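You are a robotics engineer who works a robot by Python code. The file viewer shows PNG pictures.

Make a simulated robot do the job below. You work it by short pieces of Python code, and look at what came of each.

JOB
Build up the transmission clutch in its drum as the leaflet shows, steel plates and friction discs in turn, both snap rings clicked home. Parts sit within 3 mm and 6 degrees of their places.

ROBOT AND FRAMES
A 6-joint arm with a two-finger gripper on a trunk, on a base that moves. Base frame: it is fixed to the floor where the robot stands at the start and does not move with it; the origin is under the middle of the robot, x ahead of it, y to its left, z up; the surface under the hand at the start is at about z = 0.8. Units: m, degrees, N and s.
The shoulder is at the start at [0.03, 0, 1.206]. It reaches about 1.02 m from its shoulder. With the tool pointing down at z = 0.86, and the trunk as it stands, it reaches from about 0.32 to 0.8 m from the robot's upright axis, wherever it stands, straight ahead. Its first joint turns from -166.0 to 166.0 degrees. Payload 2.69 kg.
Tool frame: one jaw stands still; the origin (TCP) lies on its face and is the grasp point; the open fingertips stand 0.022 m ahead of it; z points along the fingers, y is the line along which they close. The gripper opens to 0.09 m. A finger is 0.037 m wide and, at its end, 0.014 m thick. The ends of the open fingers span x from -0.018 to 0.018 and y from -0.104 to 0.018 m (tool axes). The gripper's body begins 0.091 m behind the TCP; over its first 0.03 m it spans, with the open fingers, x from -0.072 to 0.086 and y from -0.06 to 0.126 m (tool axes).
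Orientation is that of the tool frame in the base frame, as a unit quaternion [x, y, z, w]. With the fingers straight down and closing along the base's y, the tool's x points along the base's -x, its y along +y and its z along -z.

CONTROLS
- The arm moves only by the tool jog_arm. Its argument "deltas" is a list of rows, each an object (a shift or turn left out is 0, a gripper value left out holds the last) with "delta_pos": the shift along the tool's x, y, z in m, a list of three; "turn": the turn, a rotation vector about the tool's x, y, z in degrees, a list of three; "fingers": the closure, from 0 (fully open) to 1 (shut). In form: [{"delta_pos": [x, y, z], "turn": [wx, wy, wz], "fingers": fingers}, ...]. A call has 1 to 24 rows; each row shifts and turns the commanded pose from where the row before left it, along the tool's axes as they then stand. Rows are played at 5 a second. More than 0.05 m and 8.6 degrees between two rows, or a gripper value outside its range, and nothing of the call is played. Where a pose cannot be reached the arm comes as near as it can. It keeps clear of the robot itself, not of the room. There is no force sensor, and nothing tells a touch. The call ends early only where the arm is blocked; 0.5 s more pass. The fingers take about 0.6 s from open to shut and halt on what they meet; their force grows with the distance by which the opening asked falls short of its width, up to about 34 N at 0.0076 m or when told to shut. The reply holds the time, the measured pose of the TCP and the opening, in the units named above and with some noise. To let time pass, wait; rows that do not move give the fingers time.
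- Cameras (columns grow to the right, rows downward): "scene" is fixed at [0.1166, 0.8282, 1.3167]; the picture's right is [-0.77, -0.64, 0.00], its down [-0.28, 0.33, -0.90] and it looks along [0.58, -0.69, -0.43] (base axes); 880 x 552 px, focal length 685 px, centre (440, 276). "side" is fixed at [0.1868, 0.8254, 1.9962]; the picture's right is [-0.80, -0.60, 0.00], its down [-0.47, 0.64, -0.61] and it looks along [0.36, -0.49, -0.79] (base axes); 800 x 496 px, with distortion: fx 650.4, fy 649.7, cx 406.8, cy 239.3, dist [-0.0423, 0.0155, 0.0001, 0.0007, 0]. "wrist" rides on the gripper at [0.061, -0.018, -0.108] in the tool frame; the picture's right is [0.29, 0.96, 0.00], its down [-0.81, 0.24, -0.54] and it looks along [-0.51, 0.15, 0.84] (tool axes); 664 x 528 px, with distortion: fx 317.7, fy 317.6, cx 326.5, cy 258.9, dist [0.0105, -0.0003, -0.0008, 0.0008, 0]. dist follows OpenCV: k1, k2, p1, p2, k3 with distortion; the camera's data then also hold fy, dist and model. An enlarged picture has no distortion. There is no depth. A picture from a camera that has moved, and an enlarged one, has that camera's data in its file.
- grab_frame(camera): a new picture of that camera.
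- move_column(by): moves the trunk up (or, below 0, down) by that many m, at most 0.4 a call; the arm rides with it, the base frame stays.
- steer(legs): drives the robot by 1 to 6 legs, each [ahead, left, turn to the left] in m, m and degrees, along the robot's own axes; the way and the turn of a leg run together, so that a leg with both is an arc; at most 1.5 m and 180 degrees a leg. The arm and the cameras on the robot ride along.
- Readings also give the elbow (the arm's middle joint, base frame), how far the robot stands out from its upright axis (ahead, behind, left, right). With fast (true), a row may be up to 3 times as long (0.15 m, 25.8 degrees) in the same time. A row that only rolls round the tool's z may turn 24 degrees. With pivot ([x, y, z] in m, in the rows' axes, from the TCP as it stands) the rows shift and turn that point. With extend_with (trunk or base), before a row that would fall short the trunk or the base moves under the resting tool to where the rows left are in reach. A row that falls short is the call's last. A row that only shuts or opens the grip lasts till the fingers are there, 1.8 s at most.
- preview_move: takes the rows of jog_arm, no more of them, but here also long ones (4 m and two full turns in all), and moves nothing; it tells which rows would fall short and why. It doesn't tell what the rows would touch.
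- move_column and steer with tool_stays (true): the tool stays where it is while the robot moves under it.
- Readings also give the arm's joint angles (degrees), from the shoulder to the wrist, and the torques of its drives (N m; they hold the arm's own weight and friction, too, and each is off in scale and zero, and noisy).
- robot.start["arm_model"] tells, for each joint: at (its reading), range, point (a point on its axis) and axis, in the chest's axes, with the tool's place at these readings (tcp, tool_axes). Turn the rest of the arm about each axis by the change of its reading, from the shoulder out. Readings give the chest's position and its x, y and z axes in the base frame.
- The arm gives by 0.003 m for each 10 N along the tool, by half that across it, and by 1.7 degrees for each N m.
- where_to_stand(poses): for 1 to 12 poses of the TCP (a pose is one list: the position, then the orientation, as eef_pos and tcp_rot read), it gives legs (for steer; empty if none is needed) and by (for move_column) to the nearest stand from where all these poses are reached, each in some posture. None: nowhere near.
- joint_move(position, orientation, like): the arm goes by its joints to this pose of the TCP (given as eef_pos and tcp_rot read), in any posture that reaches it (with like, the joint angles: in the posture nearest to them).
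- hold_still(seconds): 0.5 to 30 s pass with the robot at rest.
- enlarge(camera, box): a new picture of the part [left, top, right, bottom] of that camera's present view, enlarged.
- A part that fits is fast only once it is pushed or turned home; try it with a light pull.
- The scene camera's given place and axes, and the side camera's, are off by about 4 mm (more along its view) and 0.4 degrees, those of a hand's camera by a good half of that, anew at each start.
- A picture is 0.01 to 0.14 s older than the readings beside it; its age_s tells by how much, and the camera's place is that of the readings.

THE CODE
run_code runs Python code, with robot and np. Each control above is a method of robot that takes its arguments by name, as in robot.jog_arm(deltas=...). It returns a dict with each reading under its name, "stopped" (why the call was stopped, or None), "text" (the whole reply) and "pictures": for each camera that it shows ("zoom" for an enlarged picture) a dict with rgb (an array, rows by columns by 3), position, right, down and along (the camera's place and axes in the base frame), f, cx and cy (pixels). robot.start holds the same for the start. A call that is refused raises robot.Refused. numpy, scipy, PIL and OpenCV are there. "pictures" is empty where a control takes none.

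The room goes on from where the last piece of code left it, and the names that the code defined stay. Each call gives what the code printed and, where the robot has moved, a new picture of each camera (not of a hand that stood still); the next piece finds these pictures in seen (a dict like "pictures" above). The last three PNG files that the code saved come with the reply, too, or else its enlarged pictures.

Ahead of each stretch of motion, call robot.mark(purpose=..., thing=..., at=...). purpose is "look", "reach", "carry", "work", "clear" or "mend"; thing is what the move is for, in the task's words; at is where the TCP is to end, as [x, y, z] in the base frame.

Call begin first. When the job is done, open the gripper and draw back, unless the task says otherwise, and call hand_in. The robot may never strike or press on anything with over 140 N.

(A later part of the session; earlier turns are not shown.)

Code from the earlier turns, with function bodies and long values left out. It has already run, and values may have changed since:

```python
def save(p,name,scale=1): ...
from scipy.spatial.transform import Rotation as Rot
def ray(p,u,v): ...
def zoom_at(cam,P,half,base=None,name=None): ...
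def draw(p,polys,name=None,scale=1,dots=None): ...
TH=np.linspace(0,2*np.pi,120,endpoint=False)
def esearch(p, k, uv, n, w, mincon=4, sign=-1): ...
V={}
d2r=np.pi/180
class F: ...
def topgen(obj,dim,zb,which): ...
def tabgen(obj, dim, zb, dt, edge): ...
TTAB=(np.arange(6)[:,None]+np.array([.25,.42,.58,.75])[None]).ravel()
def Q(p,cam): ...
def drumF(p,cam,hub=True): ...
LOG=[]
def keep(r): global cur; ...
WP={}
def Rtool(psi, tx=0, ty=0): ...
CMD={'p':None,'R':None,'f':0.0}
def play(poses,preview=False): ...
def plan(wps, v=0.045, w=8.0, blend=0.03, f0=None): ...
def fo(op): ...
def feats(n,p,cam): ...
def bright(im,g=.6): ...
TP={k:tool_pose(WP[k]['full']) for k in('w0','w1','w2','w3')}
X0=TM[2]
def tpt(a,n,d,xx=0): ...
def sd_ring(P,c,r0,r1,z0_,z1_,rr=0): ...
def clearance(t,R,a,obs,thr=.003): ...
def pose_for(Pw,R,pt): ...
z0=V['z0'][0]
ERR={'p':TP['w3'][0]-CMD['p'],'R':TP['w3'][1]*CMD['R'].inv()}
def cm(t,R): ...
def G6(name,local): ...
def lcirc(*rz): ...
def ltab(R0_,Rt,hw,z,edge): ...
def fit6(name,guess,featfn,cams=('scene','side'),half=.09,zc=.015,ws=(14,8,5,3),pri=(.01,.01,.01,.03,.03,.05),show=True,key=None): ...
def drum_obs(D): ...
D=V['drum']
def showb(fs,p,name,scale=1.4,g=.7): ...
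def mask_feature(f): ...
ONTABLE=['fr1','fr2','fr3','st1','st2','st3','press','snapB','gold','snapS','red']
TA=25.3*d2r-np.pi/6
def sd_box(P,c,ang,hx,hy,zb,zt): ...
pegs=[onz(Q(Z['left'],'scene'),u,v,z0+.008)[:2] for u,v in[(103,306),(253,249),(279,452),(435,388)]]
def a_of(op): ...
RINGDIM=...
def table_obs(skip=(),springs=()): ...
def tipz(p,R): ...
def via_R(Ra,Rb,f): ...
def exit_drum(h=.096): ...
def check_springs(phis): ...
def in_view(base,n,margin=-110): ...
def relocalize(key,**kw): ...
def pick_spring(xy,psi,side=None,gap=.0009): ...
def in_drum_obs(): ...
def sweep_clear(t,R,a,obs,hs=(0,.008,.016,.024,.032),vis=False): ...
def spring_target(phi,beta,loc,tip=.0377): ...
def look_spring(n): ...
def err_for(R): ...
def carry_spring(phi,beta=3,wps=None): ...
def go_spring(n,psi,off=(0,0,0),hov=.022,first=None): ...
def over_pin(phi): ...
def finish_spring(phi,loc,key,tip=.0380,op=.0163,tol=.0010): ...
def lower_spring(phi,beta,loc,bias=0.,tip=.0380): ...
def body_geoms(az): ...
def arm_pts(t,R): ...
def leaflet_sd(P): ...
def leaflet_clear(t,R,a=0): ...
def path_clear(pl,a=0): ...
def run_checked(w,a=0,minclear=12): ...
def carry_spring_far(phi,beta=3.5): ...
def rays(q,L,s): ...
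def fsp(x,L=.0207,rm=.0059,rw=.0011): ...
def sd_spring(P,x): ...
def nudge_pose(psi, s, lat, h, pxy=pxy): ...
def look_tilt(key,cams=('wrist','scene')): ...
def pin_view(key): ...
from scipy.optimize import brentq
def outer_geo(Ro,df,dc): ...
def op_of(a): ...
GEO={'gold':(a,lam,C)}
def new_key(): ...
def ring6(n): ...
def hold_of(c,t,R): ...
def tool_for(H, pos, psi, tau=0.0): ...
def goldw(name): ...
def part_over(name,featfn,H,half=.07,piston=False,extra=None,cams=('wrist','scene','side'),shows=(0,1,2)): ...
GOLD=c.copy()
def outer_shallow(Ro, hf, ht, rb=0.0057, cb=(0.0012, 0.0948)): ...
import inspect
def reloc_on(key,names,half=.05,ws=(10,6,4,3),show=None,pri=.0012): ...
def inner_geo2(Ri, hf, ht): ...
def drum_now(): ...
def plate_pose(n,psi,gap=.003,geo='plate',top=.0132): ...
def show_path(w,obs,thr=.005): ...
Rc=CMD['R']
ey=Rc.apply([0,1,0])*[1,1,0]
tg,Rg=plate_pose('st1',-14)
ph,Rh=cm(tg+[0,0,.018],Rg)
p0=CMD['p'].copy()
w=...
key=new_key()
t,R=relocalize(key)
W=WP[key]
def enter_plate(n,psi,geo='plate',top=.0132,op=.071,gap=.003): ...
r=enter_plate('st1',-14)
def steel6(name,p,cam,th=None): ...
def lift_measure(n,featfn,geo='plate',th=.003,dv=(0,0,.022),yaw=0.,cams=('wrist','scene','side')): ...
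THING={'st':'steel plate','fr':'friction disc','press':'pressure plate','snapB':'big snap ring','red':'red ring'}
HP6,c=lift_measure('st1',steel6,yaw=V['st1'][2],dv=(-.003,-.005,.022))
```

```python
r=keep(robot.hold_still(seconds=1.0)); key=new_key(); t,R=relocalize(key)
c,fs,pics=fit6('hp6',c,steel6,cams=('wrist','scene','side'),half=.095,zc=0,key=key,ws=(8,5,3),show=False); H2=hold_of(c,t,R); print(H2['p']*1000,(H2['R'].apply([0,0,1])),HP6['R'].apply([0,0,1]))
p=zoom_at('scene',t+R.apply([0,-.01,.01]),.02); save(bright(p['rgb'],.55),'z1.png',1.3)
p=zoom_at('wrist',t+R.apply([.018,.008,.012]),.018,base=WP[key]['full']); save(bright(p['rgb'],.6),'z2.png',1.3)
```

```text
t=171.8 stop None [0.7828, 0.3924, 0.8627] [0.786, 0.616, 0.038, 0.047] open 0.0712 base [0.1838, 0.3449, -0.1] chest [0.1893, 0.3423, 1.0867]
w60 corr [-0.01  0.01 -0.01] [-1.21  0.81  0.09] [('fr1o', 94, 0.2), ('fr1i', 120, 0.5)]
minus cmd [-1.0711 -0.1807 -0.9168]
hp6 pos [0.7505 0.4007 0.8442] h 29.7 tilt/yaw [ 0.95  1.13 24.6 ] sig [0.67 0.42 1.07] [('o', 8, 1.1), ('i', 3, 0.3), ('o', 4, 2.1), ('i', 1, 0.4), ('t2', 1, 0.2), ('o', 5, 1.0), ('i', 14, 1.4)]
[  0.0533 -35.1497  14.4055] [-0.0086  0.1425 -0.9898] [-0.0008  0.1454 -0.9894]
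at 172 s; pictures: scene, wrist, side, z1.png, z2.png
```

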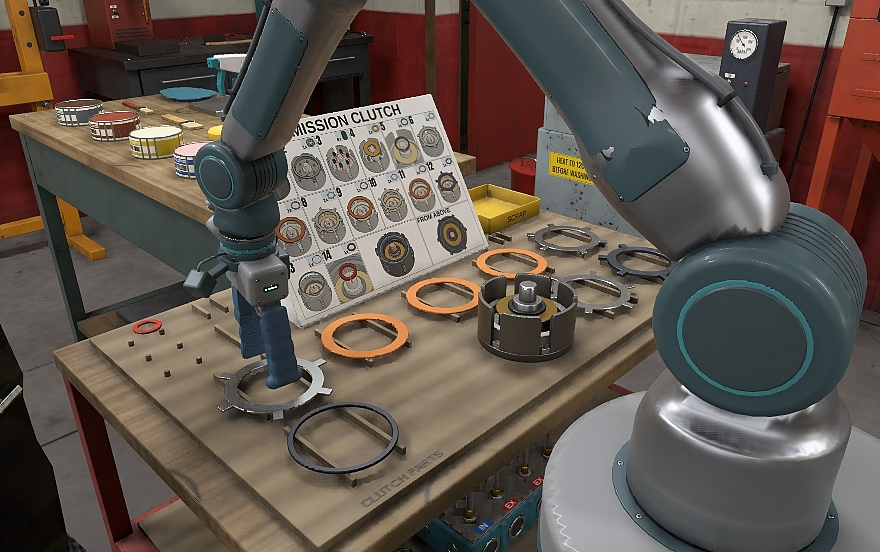

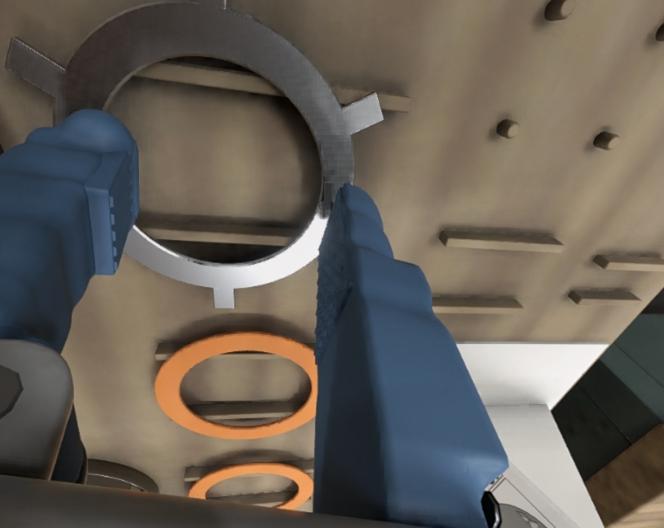

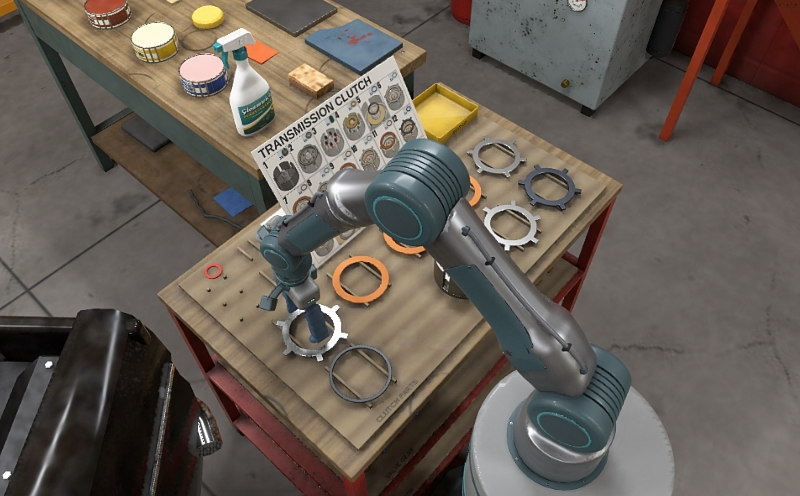

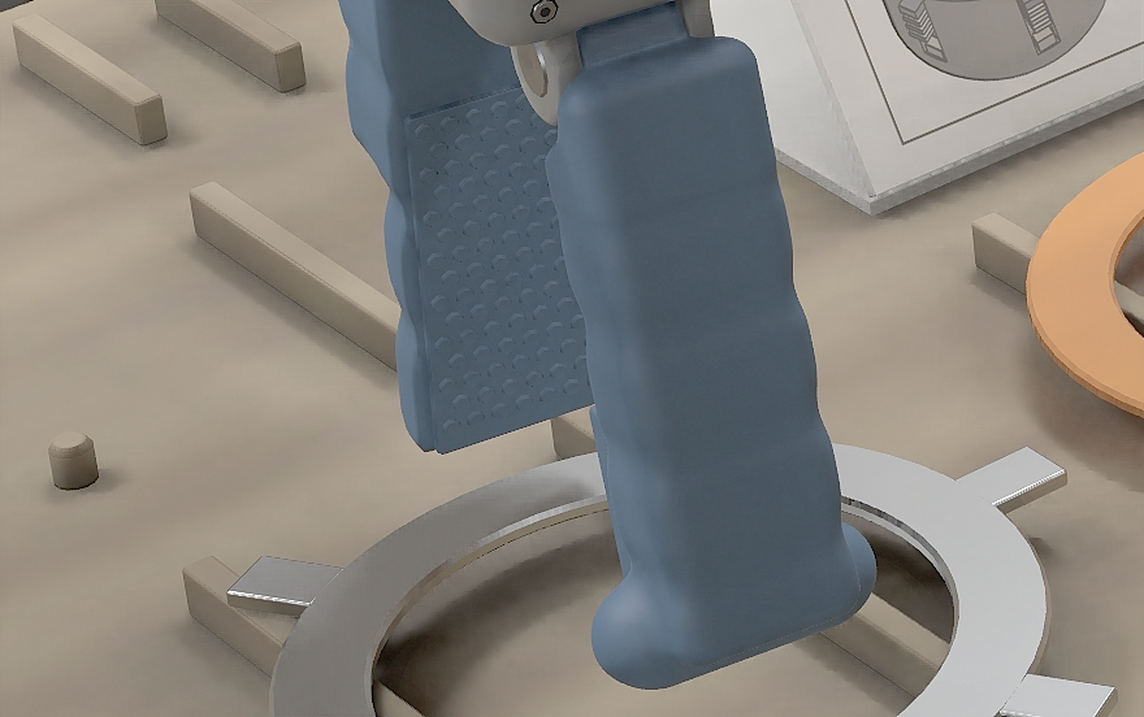

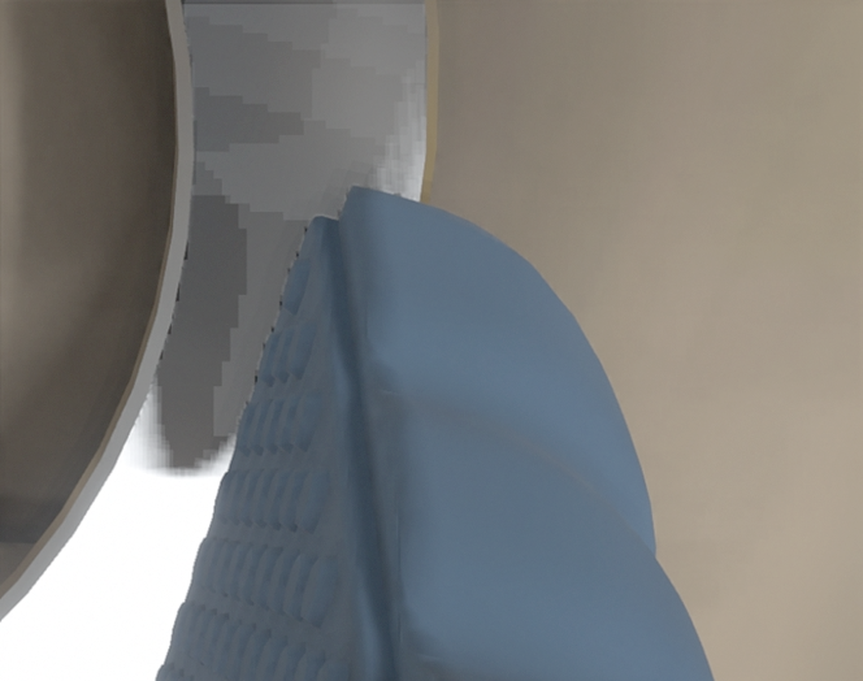

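```python
for i,l in enumerate(LOG[:22]):
    R_=Rot.from_quat(l['tcp_rot']); zt=R_.apply([0,0,1]); print(i,l['clock'],l['eef_pos'],l['opening'],'lean %.1f'%np.degrees(np.arccos(-zt[2])),'fixed tip h %.1f'%(((np.array(l['eef_pos'])+R_.apply([0,.0045,.0203]))[2]-z0)*1000),'thumb tip h %.1f'%(((np.array(l['eef_pos'])+R_.apply(tpt(a_of(l['opening']),.0012,.0948)))[2]-z0-.0057)*1000),l['joint torques'][1])
p['pk']=key; q=Q(p,'wrist'); t,R=TP[key]
for xx in(.019,.015):
    out=[]
    for u,v in[(352,187),(400,197),(440,210),(480,230),(520,255),(550,290),(580,330),(605,370),(625,410),(640,455),(650,500),(655,550),(680,595),(712,675)]:
        o,d=ray(q,u/1.3,v/1.3); o=R.inv().apply(o-t); d=R.inv().apply(d); P=o+d*(xx-o[0])/d[0]; out.append((round(P[1]*1000,1),round(P[2]*1000,1)))
    print(xx,out)
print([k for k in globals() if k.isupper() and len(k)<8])
```

```text
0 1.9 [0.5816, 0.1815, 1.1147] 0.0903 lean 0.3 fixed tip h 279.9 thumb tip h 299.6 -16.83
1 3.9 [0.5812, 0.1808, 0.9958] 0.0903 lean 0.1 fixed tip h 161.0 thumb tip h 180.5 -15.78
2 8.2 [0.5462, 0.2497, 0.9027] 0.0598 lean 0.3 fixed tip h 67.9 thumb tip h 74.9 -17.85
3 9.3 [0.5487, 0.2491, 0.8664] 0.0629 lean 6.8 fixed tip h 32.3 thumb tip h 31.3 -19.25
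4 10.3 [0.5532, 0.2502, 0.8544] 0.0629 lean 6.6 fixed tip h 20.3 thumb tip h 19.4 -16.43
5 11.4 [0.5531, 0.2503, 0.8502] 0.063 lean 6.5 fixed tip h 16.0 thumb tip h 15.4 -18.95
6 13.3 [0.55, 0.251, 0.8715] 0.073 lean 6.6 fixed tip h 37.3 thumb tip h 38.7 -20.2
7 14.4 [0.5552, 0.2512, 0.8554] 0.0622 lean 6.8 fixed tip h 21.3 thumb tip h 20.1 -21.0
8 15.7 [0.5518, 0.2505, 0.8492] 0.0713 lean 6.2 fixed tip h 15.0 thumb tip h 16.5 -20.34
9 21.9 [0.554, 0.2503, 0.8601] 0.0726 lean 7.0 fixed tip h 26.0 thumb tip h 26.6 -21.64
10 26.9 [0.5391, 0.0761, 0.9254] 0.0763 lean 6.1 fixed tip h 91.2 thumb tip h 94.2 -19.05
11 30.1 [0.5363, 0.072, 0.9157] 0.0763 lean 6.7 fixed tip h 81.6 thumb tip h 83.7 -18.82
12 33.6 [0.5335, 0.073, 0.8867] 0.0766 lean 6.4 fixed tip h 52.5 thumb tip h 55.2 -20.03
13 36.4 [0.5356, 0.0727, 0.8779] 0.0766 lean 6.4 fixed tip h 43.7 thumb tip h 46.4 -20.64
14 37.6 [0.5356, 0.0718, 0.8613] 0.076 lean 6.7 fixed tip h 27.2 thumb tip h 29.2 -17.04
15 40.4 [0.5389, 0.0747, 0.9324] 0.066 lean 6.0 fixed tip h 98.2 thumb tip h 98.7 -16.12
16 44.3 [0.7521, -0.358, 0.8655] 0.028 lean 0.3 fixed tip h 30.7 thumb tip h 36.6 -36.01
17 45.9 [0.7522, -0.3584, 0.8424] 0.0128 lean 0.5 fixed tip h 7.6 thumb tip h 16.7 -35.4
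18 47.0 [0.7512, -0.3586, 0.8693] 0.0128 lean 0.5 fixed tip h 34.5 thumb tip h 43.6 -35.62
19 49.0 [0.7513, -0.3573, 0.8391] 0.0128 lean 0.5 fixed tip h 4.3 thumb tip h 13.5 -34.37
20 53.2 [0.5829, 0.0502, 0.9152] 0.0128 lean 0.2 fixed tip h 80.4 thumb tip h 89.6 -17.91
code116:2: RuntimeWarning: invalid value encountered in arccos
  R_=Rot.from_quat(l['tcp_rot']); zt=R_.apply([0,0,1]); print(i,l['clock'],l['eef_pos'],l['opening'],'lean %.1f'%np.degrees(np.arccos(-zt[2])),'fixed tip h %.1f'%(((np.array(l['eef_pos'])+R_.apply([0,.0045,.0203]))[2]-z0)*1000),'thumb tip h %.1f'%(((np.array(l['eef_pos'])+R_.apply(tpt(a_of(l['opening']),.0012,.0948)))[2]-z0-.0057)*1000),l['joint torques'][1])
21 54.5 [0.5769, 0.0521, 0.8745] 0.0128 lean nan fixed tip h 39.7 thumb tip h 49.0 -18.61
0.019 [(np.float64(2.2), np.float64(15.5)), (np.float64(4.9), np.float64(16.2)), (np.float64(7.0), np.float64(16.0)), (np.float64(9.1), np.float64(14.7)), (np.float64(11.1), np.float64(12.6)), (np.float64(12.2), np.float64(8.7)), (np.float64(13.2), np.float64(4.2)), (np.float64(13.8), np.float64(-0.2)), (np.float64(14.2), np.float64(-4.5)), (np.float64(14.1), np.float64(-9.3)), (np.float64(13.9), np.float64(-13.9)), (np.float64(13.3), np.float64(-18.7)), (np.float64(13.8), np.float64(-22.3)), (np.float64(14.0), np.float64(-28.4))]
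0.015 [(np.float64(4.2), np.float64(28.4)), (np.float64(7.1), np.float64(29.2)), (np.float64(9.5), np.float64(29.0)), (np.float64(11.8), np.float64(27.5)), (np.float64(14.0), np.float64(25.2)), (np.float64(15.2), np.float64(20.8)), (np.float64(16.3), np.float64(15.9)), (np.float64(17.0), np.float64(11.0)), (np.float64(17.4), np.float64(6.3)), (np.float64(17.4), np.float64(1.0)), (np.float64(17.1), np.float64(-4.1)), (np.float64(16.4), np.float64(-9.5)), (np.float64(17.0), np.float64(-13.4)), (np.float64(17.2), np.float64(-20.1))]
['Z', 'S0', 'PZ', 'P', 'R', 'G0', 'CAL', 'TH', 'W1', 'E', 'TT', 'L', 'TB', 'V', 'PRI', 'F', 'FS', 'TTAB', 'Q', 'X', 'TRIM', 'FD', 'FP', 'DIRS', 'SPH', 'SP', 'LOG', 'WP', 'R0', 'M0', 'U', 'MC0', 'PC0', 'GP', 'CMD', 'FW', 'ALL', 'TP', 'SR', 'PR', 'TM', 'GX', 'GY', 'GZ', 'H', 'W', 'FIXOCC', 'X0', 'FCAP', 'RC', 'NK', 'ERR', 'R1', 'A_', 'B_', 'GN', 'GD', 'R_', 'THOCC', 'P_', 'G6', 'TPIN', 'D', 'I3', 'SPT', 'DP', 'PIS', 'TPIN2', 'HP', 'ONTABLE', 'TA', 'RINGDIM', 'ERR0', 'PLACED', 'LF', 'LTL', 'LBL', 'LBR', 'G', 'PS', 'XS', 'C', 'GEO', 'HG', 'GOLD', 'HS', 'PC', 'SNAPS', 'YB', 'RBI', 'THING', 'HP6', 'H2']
at 172 s; pictures: none, as the robot has not moved
```

```python
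ST1_OLD=V['st1'].copy()
c,fs,pics=fit6('hp6',np.r_[V['st1'][:2]+[-.014,-.005],z0+.0102,0,0,V['st1'][2]],steel6,cams=('wrist','scene','side'),half=.1,zc=0,key=key,ws=(24,16,10,6,3),show=False,pri=(.01,.01,.001,.01,.01,.1))
print((c[:2]-ST1_OLD[:2])*1000)
def rail_lines(c_,w=.035,l=.063):
    ex_=np.array([np.cos(TA),np.sin(TA)]); ey_=np.array([-np.sin(TA),np.cos(TA)])
    return [(np.array([np.r_[c_[:2]+a_*l*ex_+(s*w+b_*.0027)*ey_,z0+.0102] for a_,b_ in((-1,-1),(1,-1),(1,1),(-1,1),(-1,-1))]),'red') for s in(1,-1)]
for i,(p,cam) in enumerate(zip(pics,('wrist','scene','side'))):
    q=dict(Q(p,cam)); q['rgb']=bright(p['rgb'],.7); dots=[]
    for f in fs:
        if f.p is p: f.assoc(V,3); dots.append((f.uv,'cyan'))
    draw(q,rail_lines(ST1_OLD),'z%d.png'%(i+1),1.3,dots)
```

```text
hp6 pos [0.739  0.4032 0.8248] h 10.3 tilt/yaw [-0.03  0.04 24.98] sig [0.14 0.13 0.2 ] [('o', 44, 0.2), ('i', 53, 0.5), ('t0', 12, 0.3), ('t1', 8, 0.3), ('t2', 11, 0.3), ('o', 50, 0.2), ('i', 52, 0.1), ('t0', 14, 1.1), ('t1', 20, 0.6), ('t2', 20, 0.5), ('o', 79, 0.1), ('i', 99, 0.2), ('t0', 20, 0.4), ('t1', 20, 0.2), ('t2', 20, 0.3)]
[-17.7822  -2.5293]
at 172 s; pictures: z1.png, z2.png, z3.png
```

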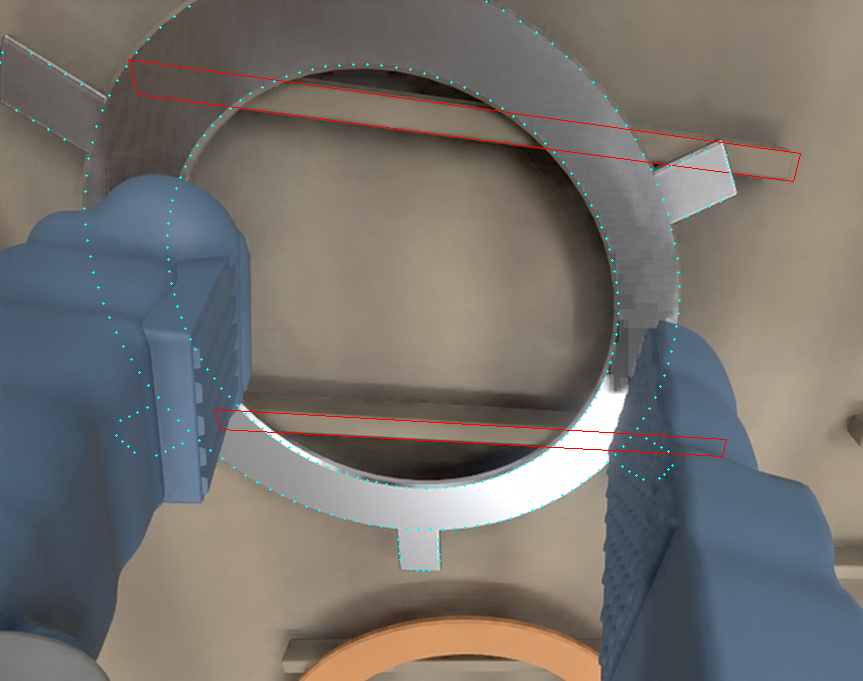

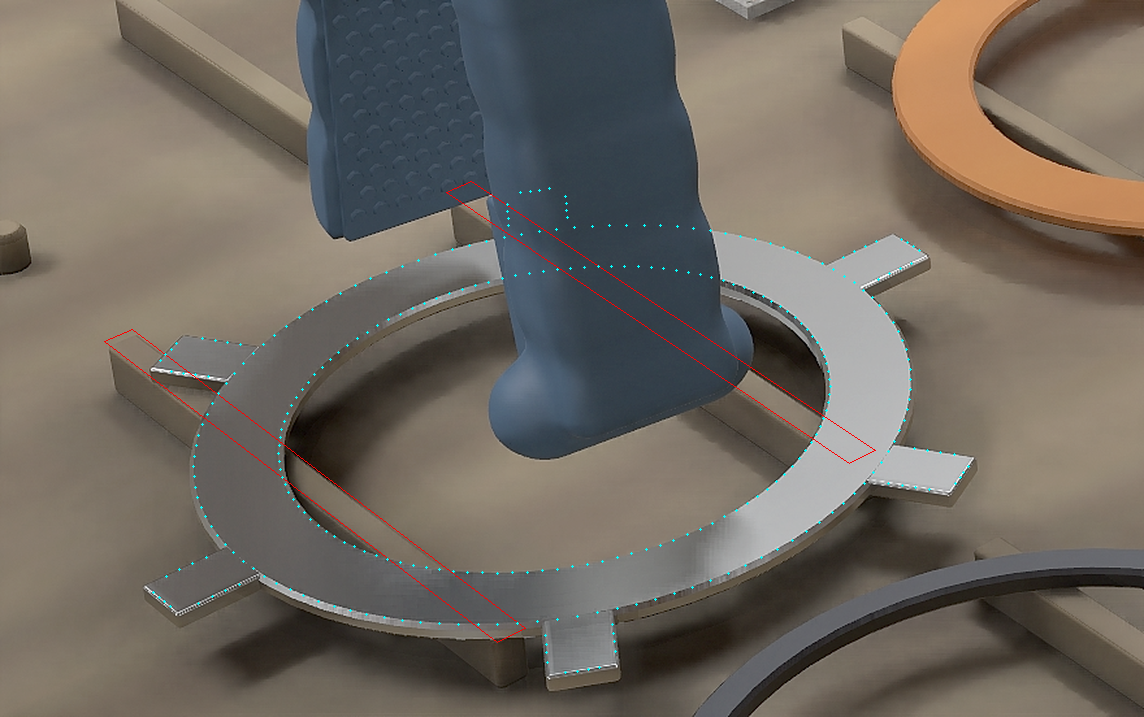

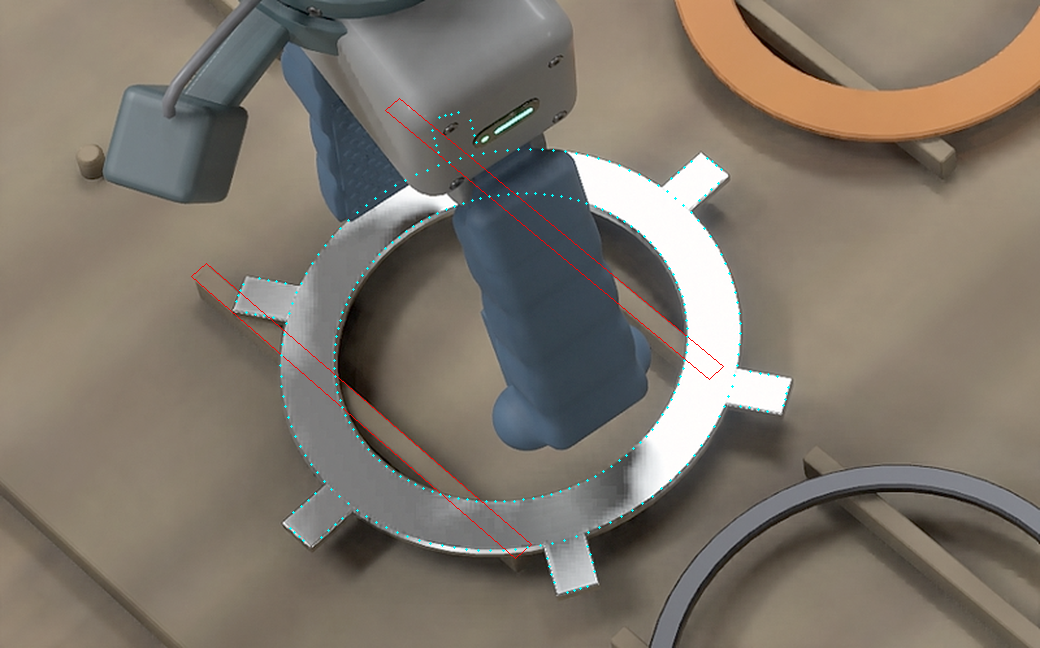

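```python
V['st1'][:]=[c[0],c[1],c[5]]; ONTABLE.append('st1')
RAILC={n:V[n][:2].copy() for n in ONTABLE}; RAILC['st1']=ST1_OLD[:2].copy()
for n,c_ in(('gold',V['gold']),('snapS',V['snapS'])): RAILC[n]=c_[:2].copy()
def sd_plate(P,c_,ri,ro,zb,h,yaw=None):
    d=sd_ring(P,c_,ri,ro,zb,zb+h)
    if yaw is not None:
        for k in range(6): a_=yaw+k*np.pi/3; d=np.minimum(d,sd_box(P,c_[:2]+.068*np.array([np.cos(a_),np.sin(a_)]),a_,.008,.0056,zb,zb+h))
    return d
def table_obs(skip=(),springs=()):
    o={}; ey_=np.array([-np.sin(TA),np.cos(TA)])
    for n in ONTABLE:
        ri,ro,h=RINGDIM.get(n) or RINGDIM[n[:2]]; zb=z0+(0 if n=='red' else .0102); c_=V[n][:2].copy(); yaw=None
        if n[:2] in('st','pr'): ro=.0615; yaw=V[n][2] if n!='press' else 25*d2r
        if n not in skip: o[n]=lambda P,c_=c_,ri=ri,ro=ro,h=h,zb=zb,yaw=yaw:sd_plate(P,c_,ri,ro,zb,h,yaw)
    for n,c_ in RAILC.items():
        if n!='red':
            w,l={'gold':(.025,.038),'snapS':(.015,.024)}.get(n,(.035,.063))
            o[n+'rail']=lambda P,c_=c_,w=w,l=l:np.minimum(*[sd_box(P,c_+s*w*ey_,TA,l,.0027,z0,z0+.0102) for s in(1,-1)])
    o['pegs']=lambda P:np.min([sd_ring(P,c_,0,.004,z0,z0+.0085) for c_ in pegs],0); o['board']=lambda P:P[:,2]-z0
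    return o
def pinch_geo(Ri,Ro,ht,lam):
    # fixed pad's edges on the bore, thumb's round tip (lowest point ht below the top) on the outside; returns thumb angle, lean, top centre in tool, fixed depth
    l=lam*d2r; u=np.array([0,np.cos(l),np.sin(l)]); dn=np.array([0,-np.sin(l),np.cos(l)]); yf=np.sqrt(Ri**2-.0184**2)
    def geo(a):
        B=tpt(a,.0012,.0948); s=(B@dn+.0057-ht-.0014*dn[1])/dn[2]; return B,np.array([X0,.0014,s])
    a=brentq(lambda a:(geo(a)[1]-geo(a)[0])@u-.0057-(Ro-yf),-24,30); B,Fc=geo(a); return a,lam,Fc+yf*u,(.0203-Fc[2])*np.cos(l)
for lam in(5,6.5,8):
    g_=pinch_geo(.046,.0615,.0065,lam); print(lam,'a %.1f op %.4f'%(g_[0],op_of(g_[0])),(g_[2]*1000).round(1),'fixed depth %.1f'%(g_[3]*1000))
GEO['rim']=pinch_geo(.046,.0615,.0065,6.5)[:3]
exr=np.array([np.cos(TA),np.sin(TA)]); TGT=RAILC['st1']+.005*exr; keepV=V['st1'].copy(); V['st1'][:2]=TGT
for n in['st1','fr1','st2','fr2','st3','fr3','press']:
    t_,R_=plate_pose(n,-4.7,-.0015,'rim'); print(n,leaflet_clear(t_,R_,-7),clearance(t_,R_,a_of(.026),table_obs(),.006))
V['st1'][:]=keepV
```

```text
5 a -13.1 op 0.0186 [ 0.6 43.4 12. ] fixed depth 11.9
6.5 a -13.1 op 0.0186 [ 0.6 43.3 13.8] fixed depth 11.2
8 a -13.1 op 0.0185 [ 0.6 43.1 15.5] fixed depth 10.6
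st1 (87, 'gray', 0.48) {'fpad-st1': 1.4, 'fpad-board': 2.1, 'fbody-st1': 2.9, 'ttip-st1': 5.8, 'ttip-board': 4.5, 'tcap-board': 3.7}
fr1 (78, 'gray', 0.461) {'fpad-fr1': 1.1, 'fpad-board': 2.1, 'fbody-fr1': 2.6, 'ttip-fr1': 5.6, 'ttip-board': 4.5, 'tcap-board': 3.7}
st2 (203, 'gray', 0.497) {'fpad-st2': 1.4, 'fpad-board': 2.1, 'fbody-st2': 2.9, 'tpad-st2': -1.0, 'ttip-st2': -5.7, 'ttip-board': 4.5, 'tbody-st2': -1.3, 'tcap-st2': -7.6, 'tcap-board': 3.7}
fr2 (69, 'gray', 0.513) {'fpad-fr2': 1.1, 'fpad-board': 2.1, 'fbody-fr2': 2.6, 'ttip-fr2': 5.6, 'ttip-board': 4.5, 'tcap-board': 3.7}
st3 (138, 'gray', 0.72) {'fpad-st3': 1.4, 'fpad-board': 2.1, 'fbody-st3': 2.9, 'ttip-st3': 5.8, 'ttip-board': 4.5, 'tbody-press': 3.4, 'tcap-board': 3.7}
fr3 (64, 'gray', 0.607) {'fpad-fr3': 1.1, 'fpad-board': 2.1, 'fbody-fr3': 2.6, 'tpad-st2': 4.5, 'ttip-fr3': 5.6, 'ttip-st2': 5.1, 'ttip-board': 4.5, 'tbody-st2': -0.6, 'tcap-st2': -2.4, 'tcap-board': 3.7}
press (238, 'gray', 0.629) {'fpad-press': 1.1, 'fpad-board': 2.1, 'fbody-press': 2.5, 'ttip-press': 5.8, 'ttip-board': 4.5, 'tcap-board': 3.7}
at 172 s; pictures: none, as the robot has not moved
```

```python
Rg=Rtool(-4.7,-6.5); ex3=np.r_[exr,0]
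def push_pose(cen,h=.0065): return cm(pose_for(np.r_[cen,z0+.0132],Rg,[X0,.0092-.042,.0203-(.0132-h)-.0038]),Rg)
pa,R1=push_pose(V['st1'][:2]); pb,_=push_pose(TGT); lat=(pb-pa)-ex3*((pb-pa)@ex3); ps_=pa+lat-.009*ex3
V['st1'][:2]=TGT; tg,_=plate_pose('st1',-4.7,-.0015,'rim'); ph,_=cm(tg+[0,0,.019],Rg); V['st1'][:]=keepV
robot.mark(purpose='mend',thing='steel plate',at=[float(v) for v in pb])
w1=[(ps_+[0,0,.018],R1,fo(.026),.03),(ps_,R1,None,.012),(pb,R1,None,.008)]
show_path(w1,table_obs(),.003)
rows=plan(w1)+[(pb-.004*ex3+[0,0,.002],R1,None),(pb-.012*ex3+[0,0,.013],R1,None),((pb+ph)/2+[0,0,.009],R1,None),(ph+.008*ex3,R1,None),(ph,R1,None)]
print([np.round(((p_+ERR['p'])[:2]-RAILC['st1'])@exr*1000,1) for p_,_,_ in rows],[round(tipz(p_+ERR['p'],R_)*1000) for p_,R_,_ in rows]); play(rows,True)
```

```text
12.2 26.0 {'fpad-st1': 2.4}
   8.2 26.0 {'fpad-st1': -1.3, 'fbody-st1': 0.9}
   8.2 26.0 {'fpad-st1': -1.5, 'fbody-st1': 0.2}
   8.2 26.0 {'fpad-st1': -1.5, 'fbody-st1': -0.2}
   8.2 26.0 {'fpad-st1': -1.5, 'fbody-st1': -0.2}
   8.2 26.0 {'fpad-st1': -1.5, 'fbody-st1': -0.2}
[28, 23, 12, 8, 8, 8, 8, 8]
[np.float64(18.3), np.float64(5.8), np.float64(5.2), np.float64(10.1), np.float64(17.7), np.float64(25.3), np.float64(32.8), np.float64(36.5), np.float64(32.5), np.float64(24.5), np.float64(-0.8), np.float64(-30.1), np.float64(-38.1)] [27, 22, 11, 7, 7, 7, 7, 7, 9, 20, 24, 22, 22]
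13 rows: every row is in reach
at 172 s; pictures: scene, wrist, side
```

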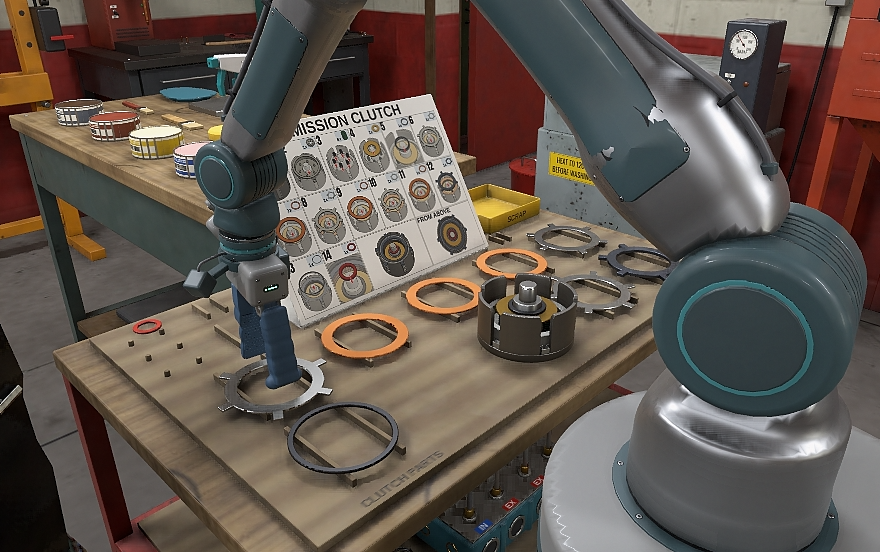

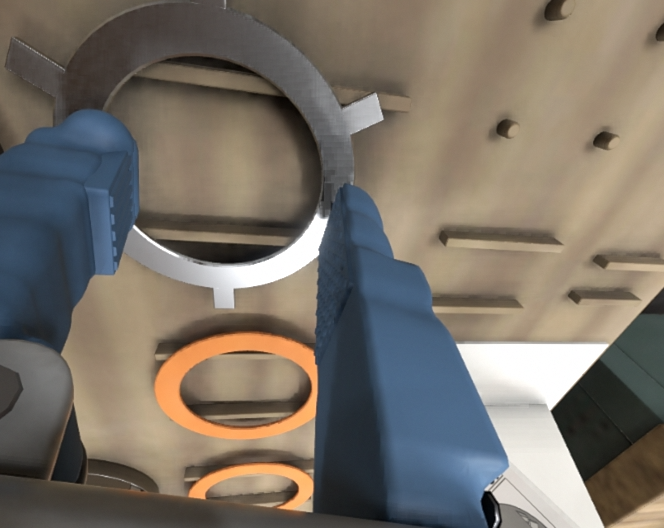

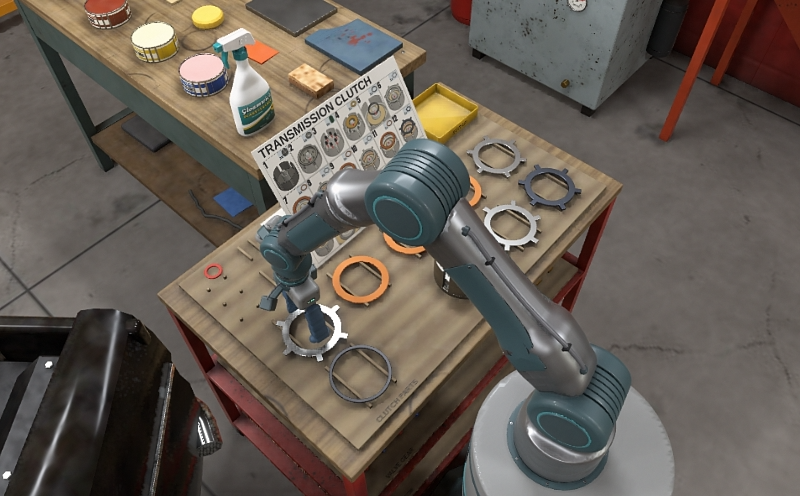

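```python
r=play(rows)
def find_plate(n,key,guess=None,featfn=steel6,ws=(20,12,8,5,3),show=True):
    g=V[n] if guess is None else guess; yaw=g[2] if len(g)>2 else 0.
    c,fs,pics=fit6('hp6',np.r_[g[:2],z0+.0102,0,0,yaw],featfn,cams=('wrist','scene','side'),half=.1,zc=0,key=key,ws=ws,show=False,pri=(.01,.01,.0003,.003,.003,.1))
    if show:
        for i,p in enumerate(pics[:2]): showb(fs,p,'z%d.png'%(i+1),1.2)
    return c
ONTABLE.remove('st1'); key=new_key(); t,R=relocalize(key); ONTABLE.append('st1')
c=find_plate('st1',key,np.r_[TGT,V['st1'][2]]); V['st1'][:]=[c[0],c[1],c[5]]; print((c[:2]-TGT)*1000)
t,R=reloc_on(key,['st1','fr1'],half=.1)
t_,R_=plate_pose('st1',-4.7,-.0015,'rim'); print(clearance(t_,R_,a_of(.026),table_obs(),.008),(cm(t_,R_)[0]-CMD['p'])*1000)
```

```text
t=174.8 stop None [0.7197, 0.4087, 0.8543] [0.735, 0.675, 0.037, 0.044] open 0.0263 base [0.1839, 0.3448, -0.1] chest [0.189, 0.3424, 1.0867]
   err mm [-0.1  0.3 -2.3] deg [-0.45 -0.05 -0.35] q [-8.5, 34.0, 0.0, 116.6, -4.6, 22.9, 107.3] tau [2.14, -24.37, 0.13, -5.43, -0.06, -0.17, -0.13]
w61 corr [ 0.    0.02 -0.01] [-1.29 -0.03 -0.39] [('fr1o', 66, 0.3), ('fr1i', 69, 0.3), ('snapBo', 17, 0.3), ('snapBi', 20, 0.2)]
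minus cmd [-0.378   0.3276 -0.641 ]
hp6 pos [0.7639 0.4026 0.8248] h 10.3 tilt/yaw [-0.02 -0.04 24.52] sig [0.12 0.1  0.16] [('o', 73, 0.5), ('i', 76, 0.4), ('t0', 20, 0.4), ('t1', 16, 0.3), ('t2', 19, 0.7), ('o', 13, 0.5), ('i', 33, 0.2), ('t0', 7, 0.5), ('t1', 14, 1.0), ('t2', 13, 2.3), ('o', 49, 0.2), ('i', 68, 0.2), ('t0', 12, 0.3), ('t1', 12, 0.5), ('t2', 13, 1.1)]
[ 2.1598 -2.6419]
w61 corr [-1.3  -0.2  -0.18] [('st1o', 74, 0.3), ('st1i', 78, 0.3), ('st1t0', 19, 0.5), ('st1t1', 16, 0.2), ('st1t2', 17, 0.8), ('fr1o', 66, 0.3), ('fr1i', 69, 0.3)]
minus cmd [-0.3873  0.2801 -0.8742]
{'fpad-st1': 1.4, 'fpad-board': 2.1, 'fbody-st1': 2.9, 'tpad-st1': 6.6, 'tpad-board': 7.7, 'ttip-st1': 5.8, 'ttip-board': 4.5, 'tbody-board': 6.9, 'tcap-st1': 6.9, 'tcap-board': 3.7} [  1.4761  -3.1028 -19.0426]
at 175 s; pictures: scene, wrist, side, z1.png, z2.png
```

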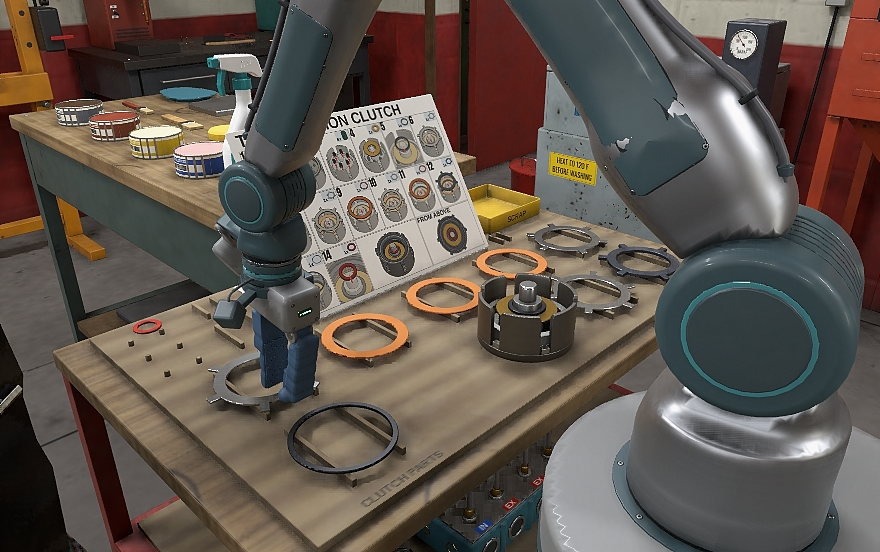

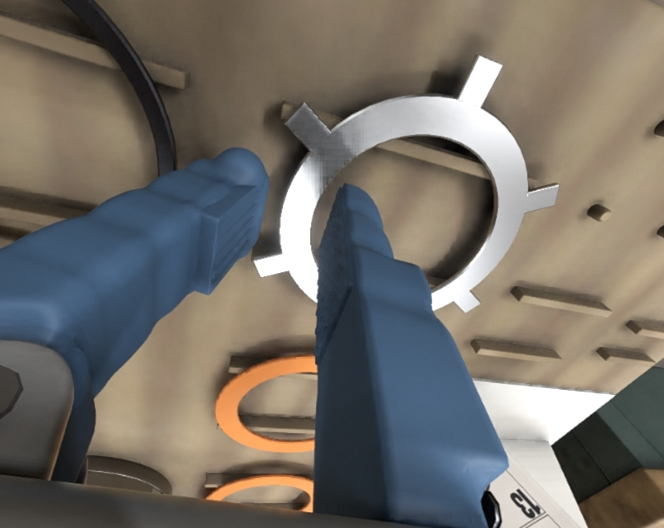

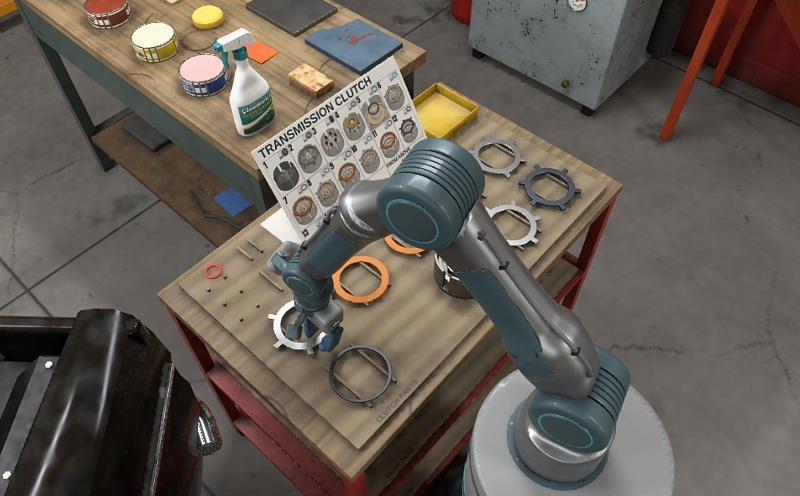

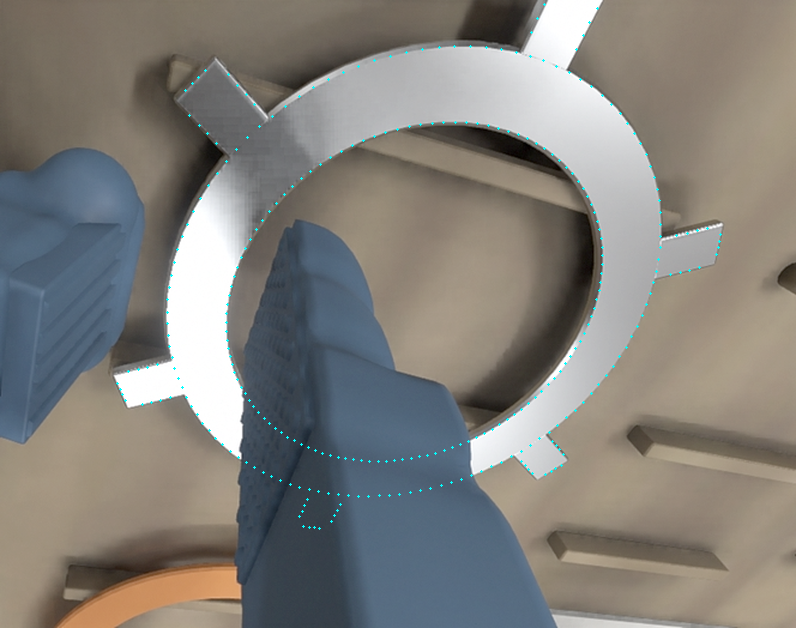

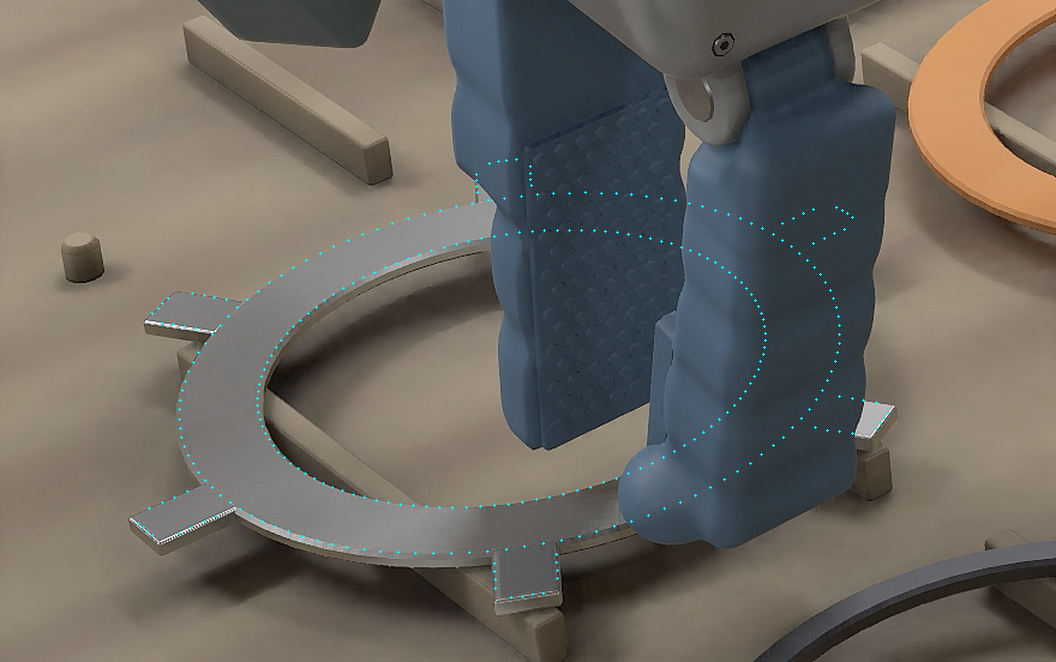

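```python
g_=pinch_geo(.046,.0615,.007,7.); GEO['rim']=g_[:3]; print(g_)
def pinch_rim(n,psi,geo='rim',top=.0132,gap=.0015,others=(),shut=.008):
    tg,Rg=plate_pose(n,psi,-gap,geo,top); p1,R1=cm(tg,Rg); H=CMD['p'][2]-p1[2]; print('corr',((p1-CMD['p'])*1000).round(1))
    r=play([(p1+[0,0,H*.75],R1,None),(p1+[0,0,H*.35],R1,None),(p1+[0,0,H*.08],R1,None),(p1,R1,None)])
    key=new_key(); t,R=reloc_on(key,[n]+list(others),half=.1,ws=(12,8,5,3)); e=R.inv().apply(np.r_[V[n][:2],z0+top]-t)-GEO[geo][2]; print('part vs grip pose mm',(e*1000).round(1))
    if abs(e[0])>.003 or abs(e[2])>.0015: return None
    ey=np.array([np.cos(psi*d2r),np.sin(psi*d2r),0]); p2=CMD['p']+ey*(e[1]+.0004)-[0,0,e[2]*.6]; o0=r['opening']
    return play([(p2,R1,fo(o0-.005)),(p2,R1,fo(shut))])
robot.mark(purpose='reach',thing='steel plate',at=[float(v) for v in plate_pose('st1',-4.7,0,'rim')[0]])
r=pinch_rim('st1',-4.7,others=['fr1'])
if r is not None: print(r['opening']); zoom_at('scene',np.r_[V['st1'][:2]-[.04,0],z0+.02],.06,name='z1.png')
```

```text
(-13.075084487564492, 7.0, array([0.0006, 0.0432, 0.0139]), np.float64(0.011497887794256144))
corr [  1.4  -3.1 -19.3]
t=175.8 stop None [0.7205, 0.4049, 0.8354] [0.732, 0.678, 0.041, 0.045] open 0.0263 base [0.1838, 0.3449, -0.1] chest [0.189, 0.3423, 1.0867]
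   err mm [-0.8 -0.4 -1.8] deg [-0.42 -0.02 -0.07] q [-7.9, 36.3, 0.0, 116.8, -4.1, 20.1, 105.8] tau [1.91, -24.29, -0.3, -4.92, -0.21, -0.32, -0.1]
w62 corr [-1.61  0.17 -0.33] [('st1o', 58, 0.2), ('st1i', 80, 0.1), ('st1t0', 19, 0.2), ('st1t1', 16, 0.2), ('st1t2', 17, 0.9), ('fr1o', 66, 0.4), ('fr1i', 68, 0.5)]
minus cmd [-0.9407 -0.4832 -1.7509]
part vs grip pose mm [ 0.6 -0.9 -0.9]
t=176.8 stop None [0.7201, 0.4049, 0.836] [0.732, 0.678, 0.041, 0.045] open 0.0166 base [0.1838, 0.3448, -0.1] chest [0.1889, 0.3423, 1.0868]
   err mm [-0.7 -0.4 -1.8] deg [-0.42 -0.02 -0.07] q [-8.0, 36.2, 0.0, 116.7, -4.1, 20.2, 106.0] tau [1.96, -24.07, 0.1, -5.44, -0.13, -0.38, -0.1]
0.0166
at 177 s; pictures: scene, wrist, side, z1.png
```

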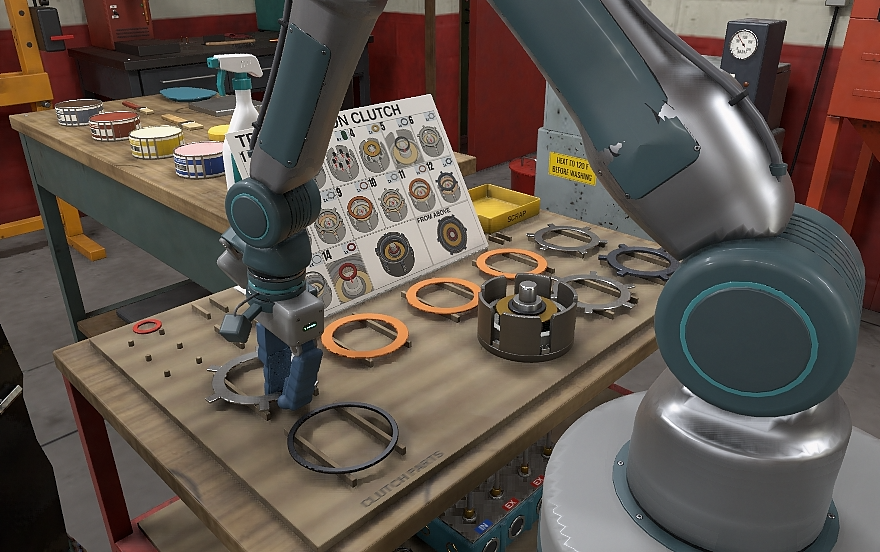

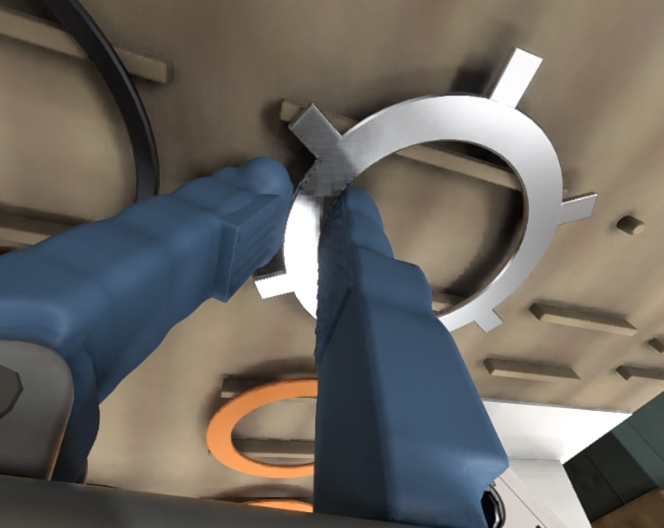

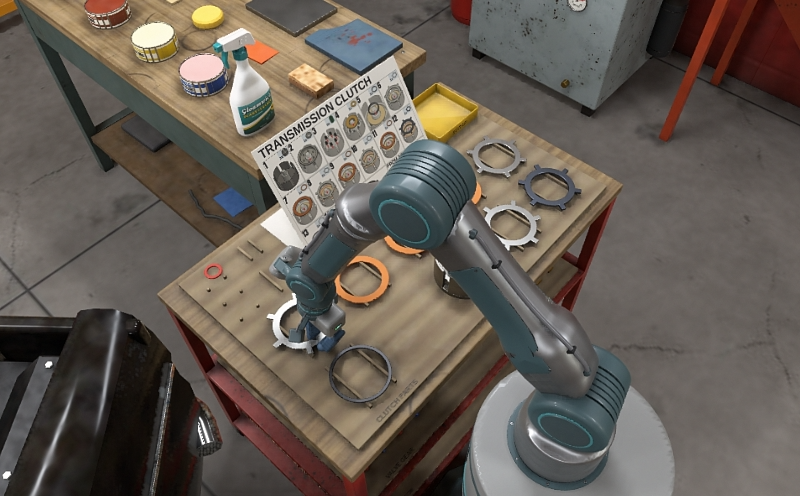

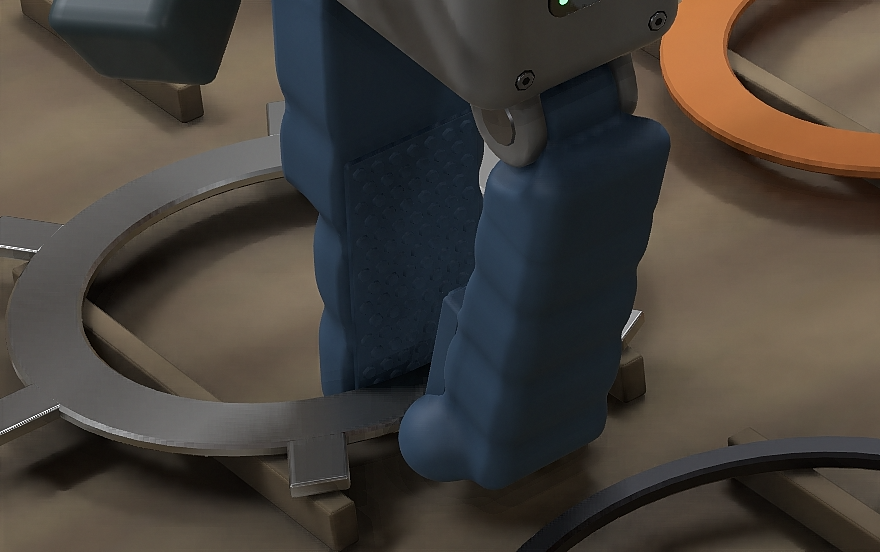

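```python
HP6,c=lift_measure('st1',steel6,geo='rim',yaw=V['st1'][2],dv=(0,0,.012)); print(HP6['R'].apply([0,0,1]),np.degrees(np.arcsin(HP6['R'].apply([0,0,1])[1])))
```

```text
t=177.8 stop None [0.7196, 0.4048, 0.8494] [0.732, 0.679, 0.039, 0.042] open 0.0166 base [0.1838, 0.3449, -0.1] chest [0.1889, 0.3423, 1.0868]
   err mm [-1.2 -0.5 -0.4] deg [-0.33  0.39  0.02] q [-7.9, 34.7, 0.0, 116.6, -3.7, 22.1, 105.4] tau [1.38, -24.58, 0.0, -6.4, -0.18, -0.37, -0.03]
w63 corr [ 0.02  0.03 -0.02] [-1.24  0.84 -0.57] [('fr1o', 66, 0.4), ('fr1i', 70, 0.5), ('snapBo', 19, 0.5), ('snapBi', 22, 0.4)]
minus cmd [-0.9876 -0.1712 -0.0285]
hp6 pos [0.7656 0.4026 0.8379] h 23.4 tilt/yaw [ 0.    0.61 25.27] sig [0.15 0.1  0.2 ] [('o', 55, 0.2), ('i', 63, 0.3), ('t0', 17, 0.2), ('t1', 16, 0.4), ('t2', 16, 0.5), ('o', 7, 0.2), ('i', 32, 0.2), ('t0', 4, 0.3), ('t1', 12, 1.1), ('t2', 16, 1.4), ('o', 43, 0.3), ('i', 50, 0.3), ('t0', 12, 0.4), ('t1', 16, 0.5), ('t2', 16, 0.8)]
in tool [ 0.9 44.2 17. ] open 0.0166
[ 0.0019  0.1257 -0.9921] 7.223690859829796
at 178 s; pictures: scene, wrist, side, z1.png, z2.png
```

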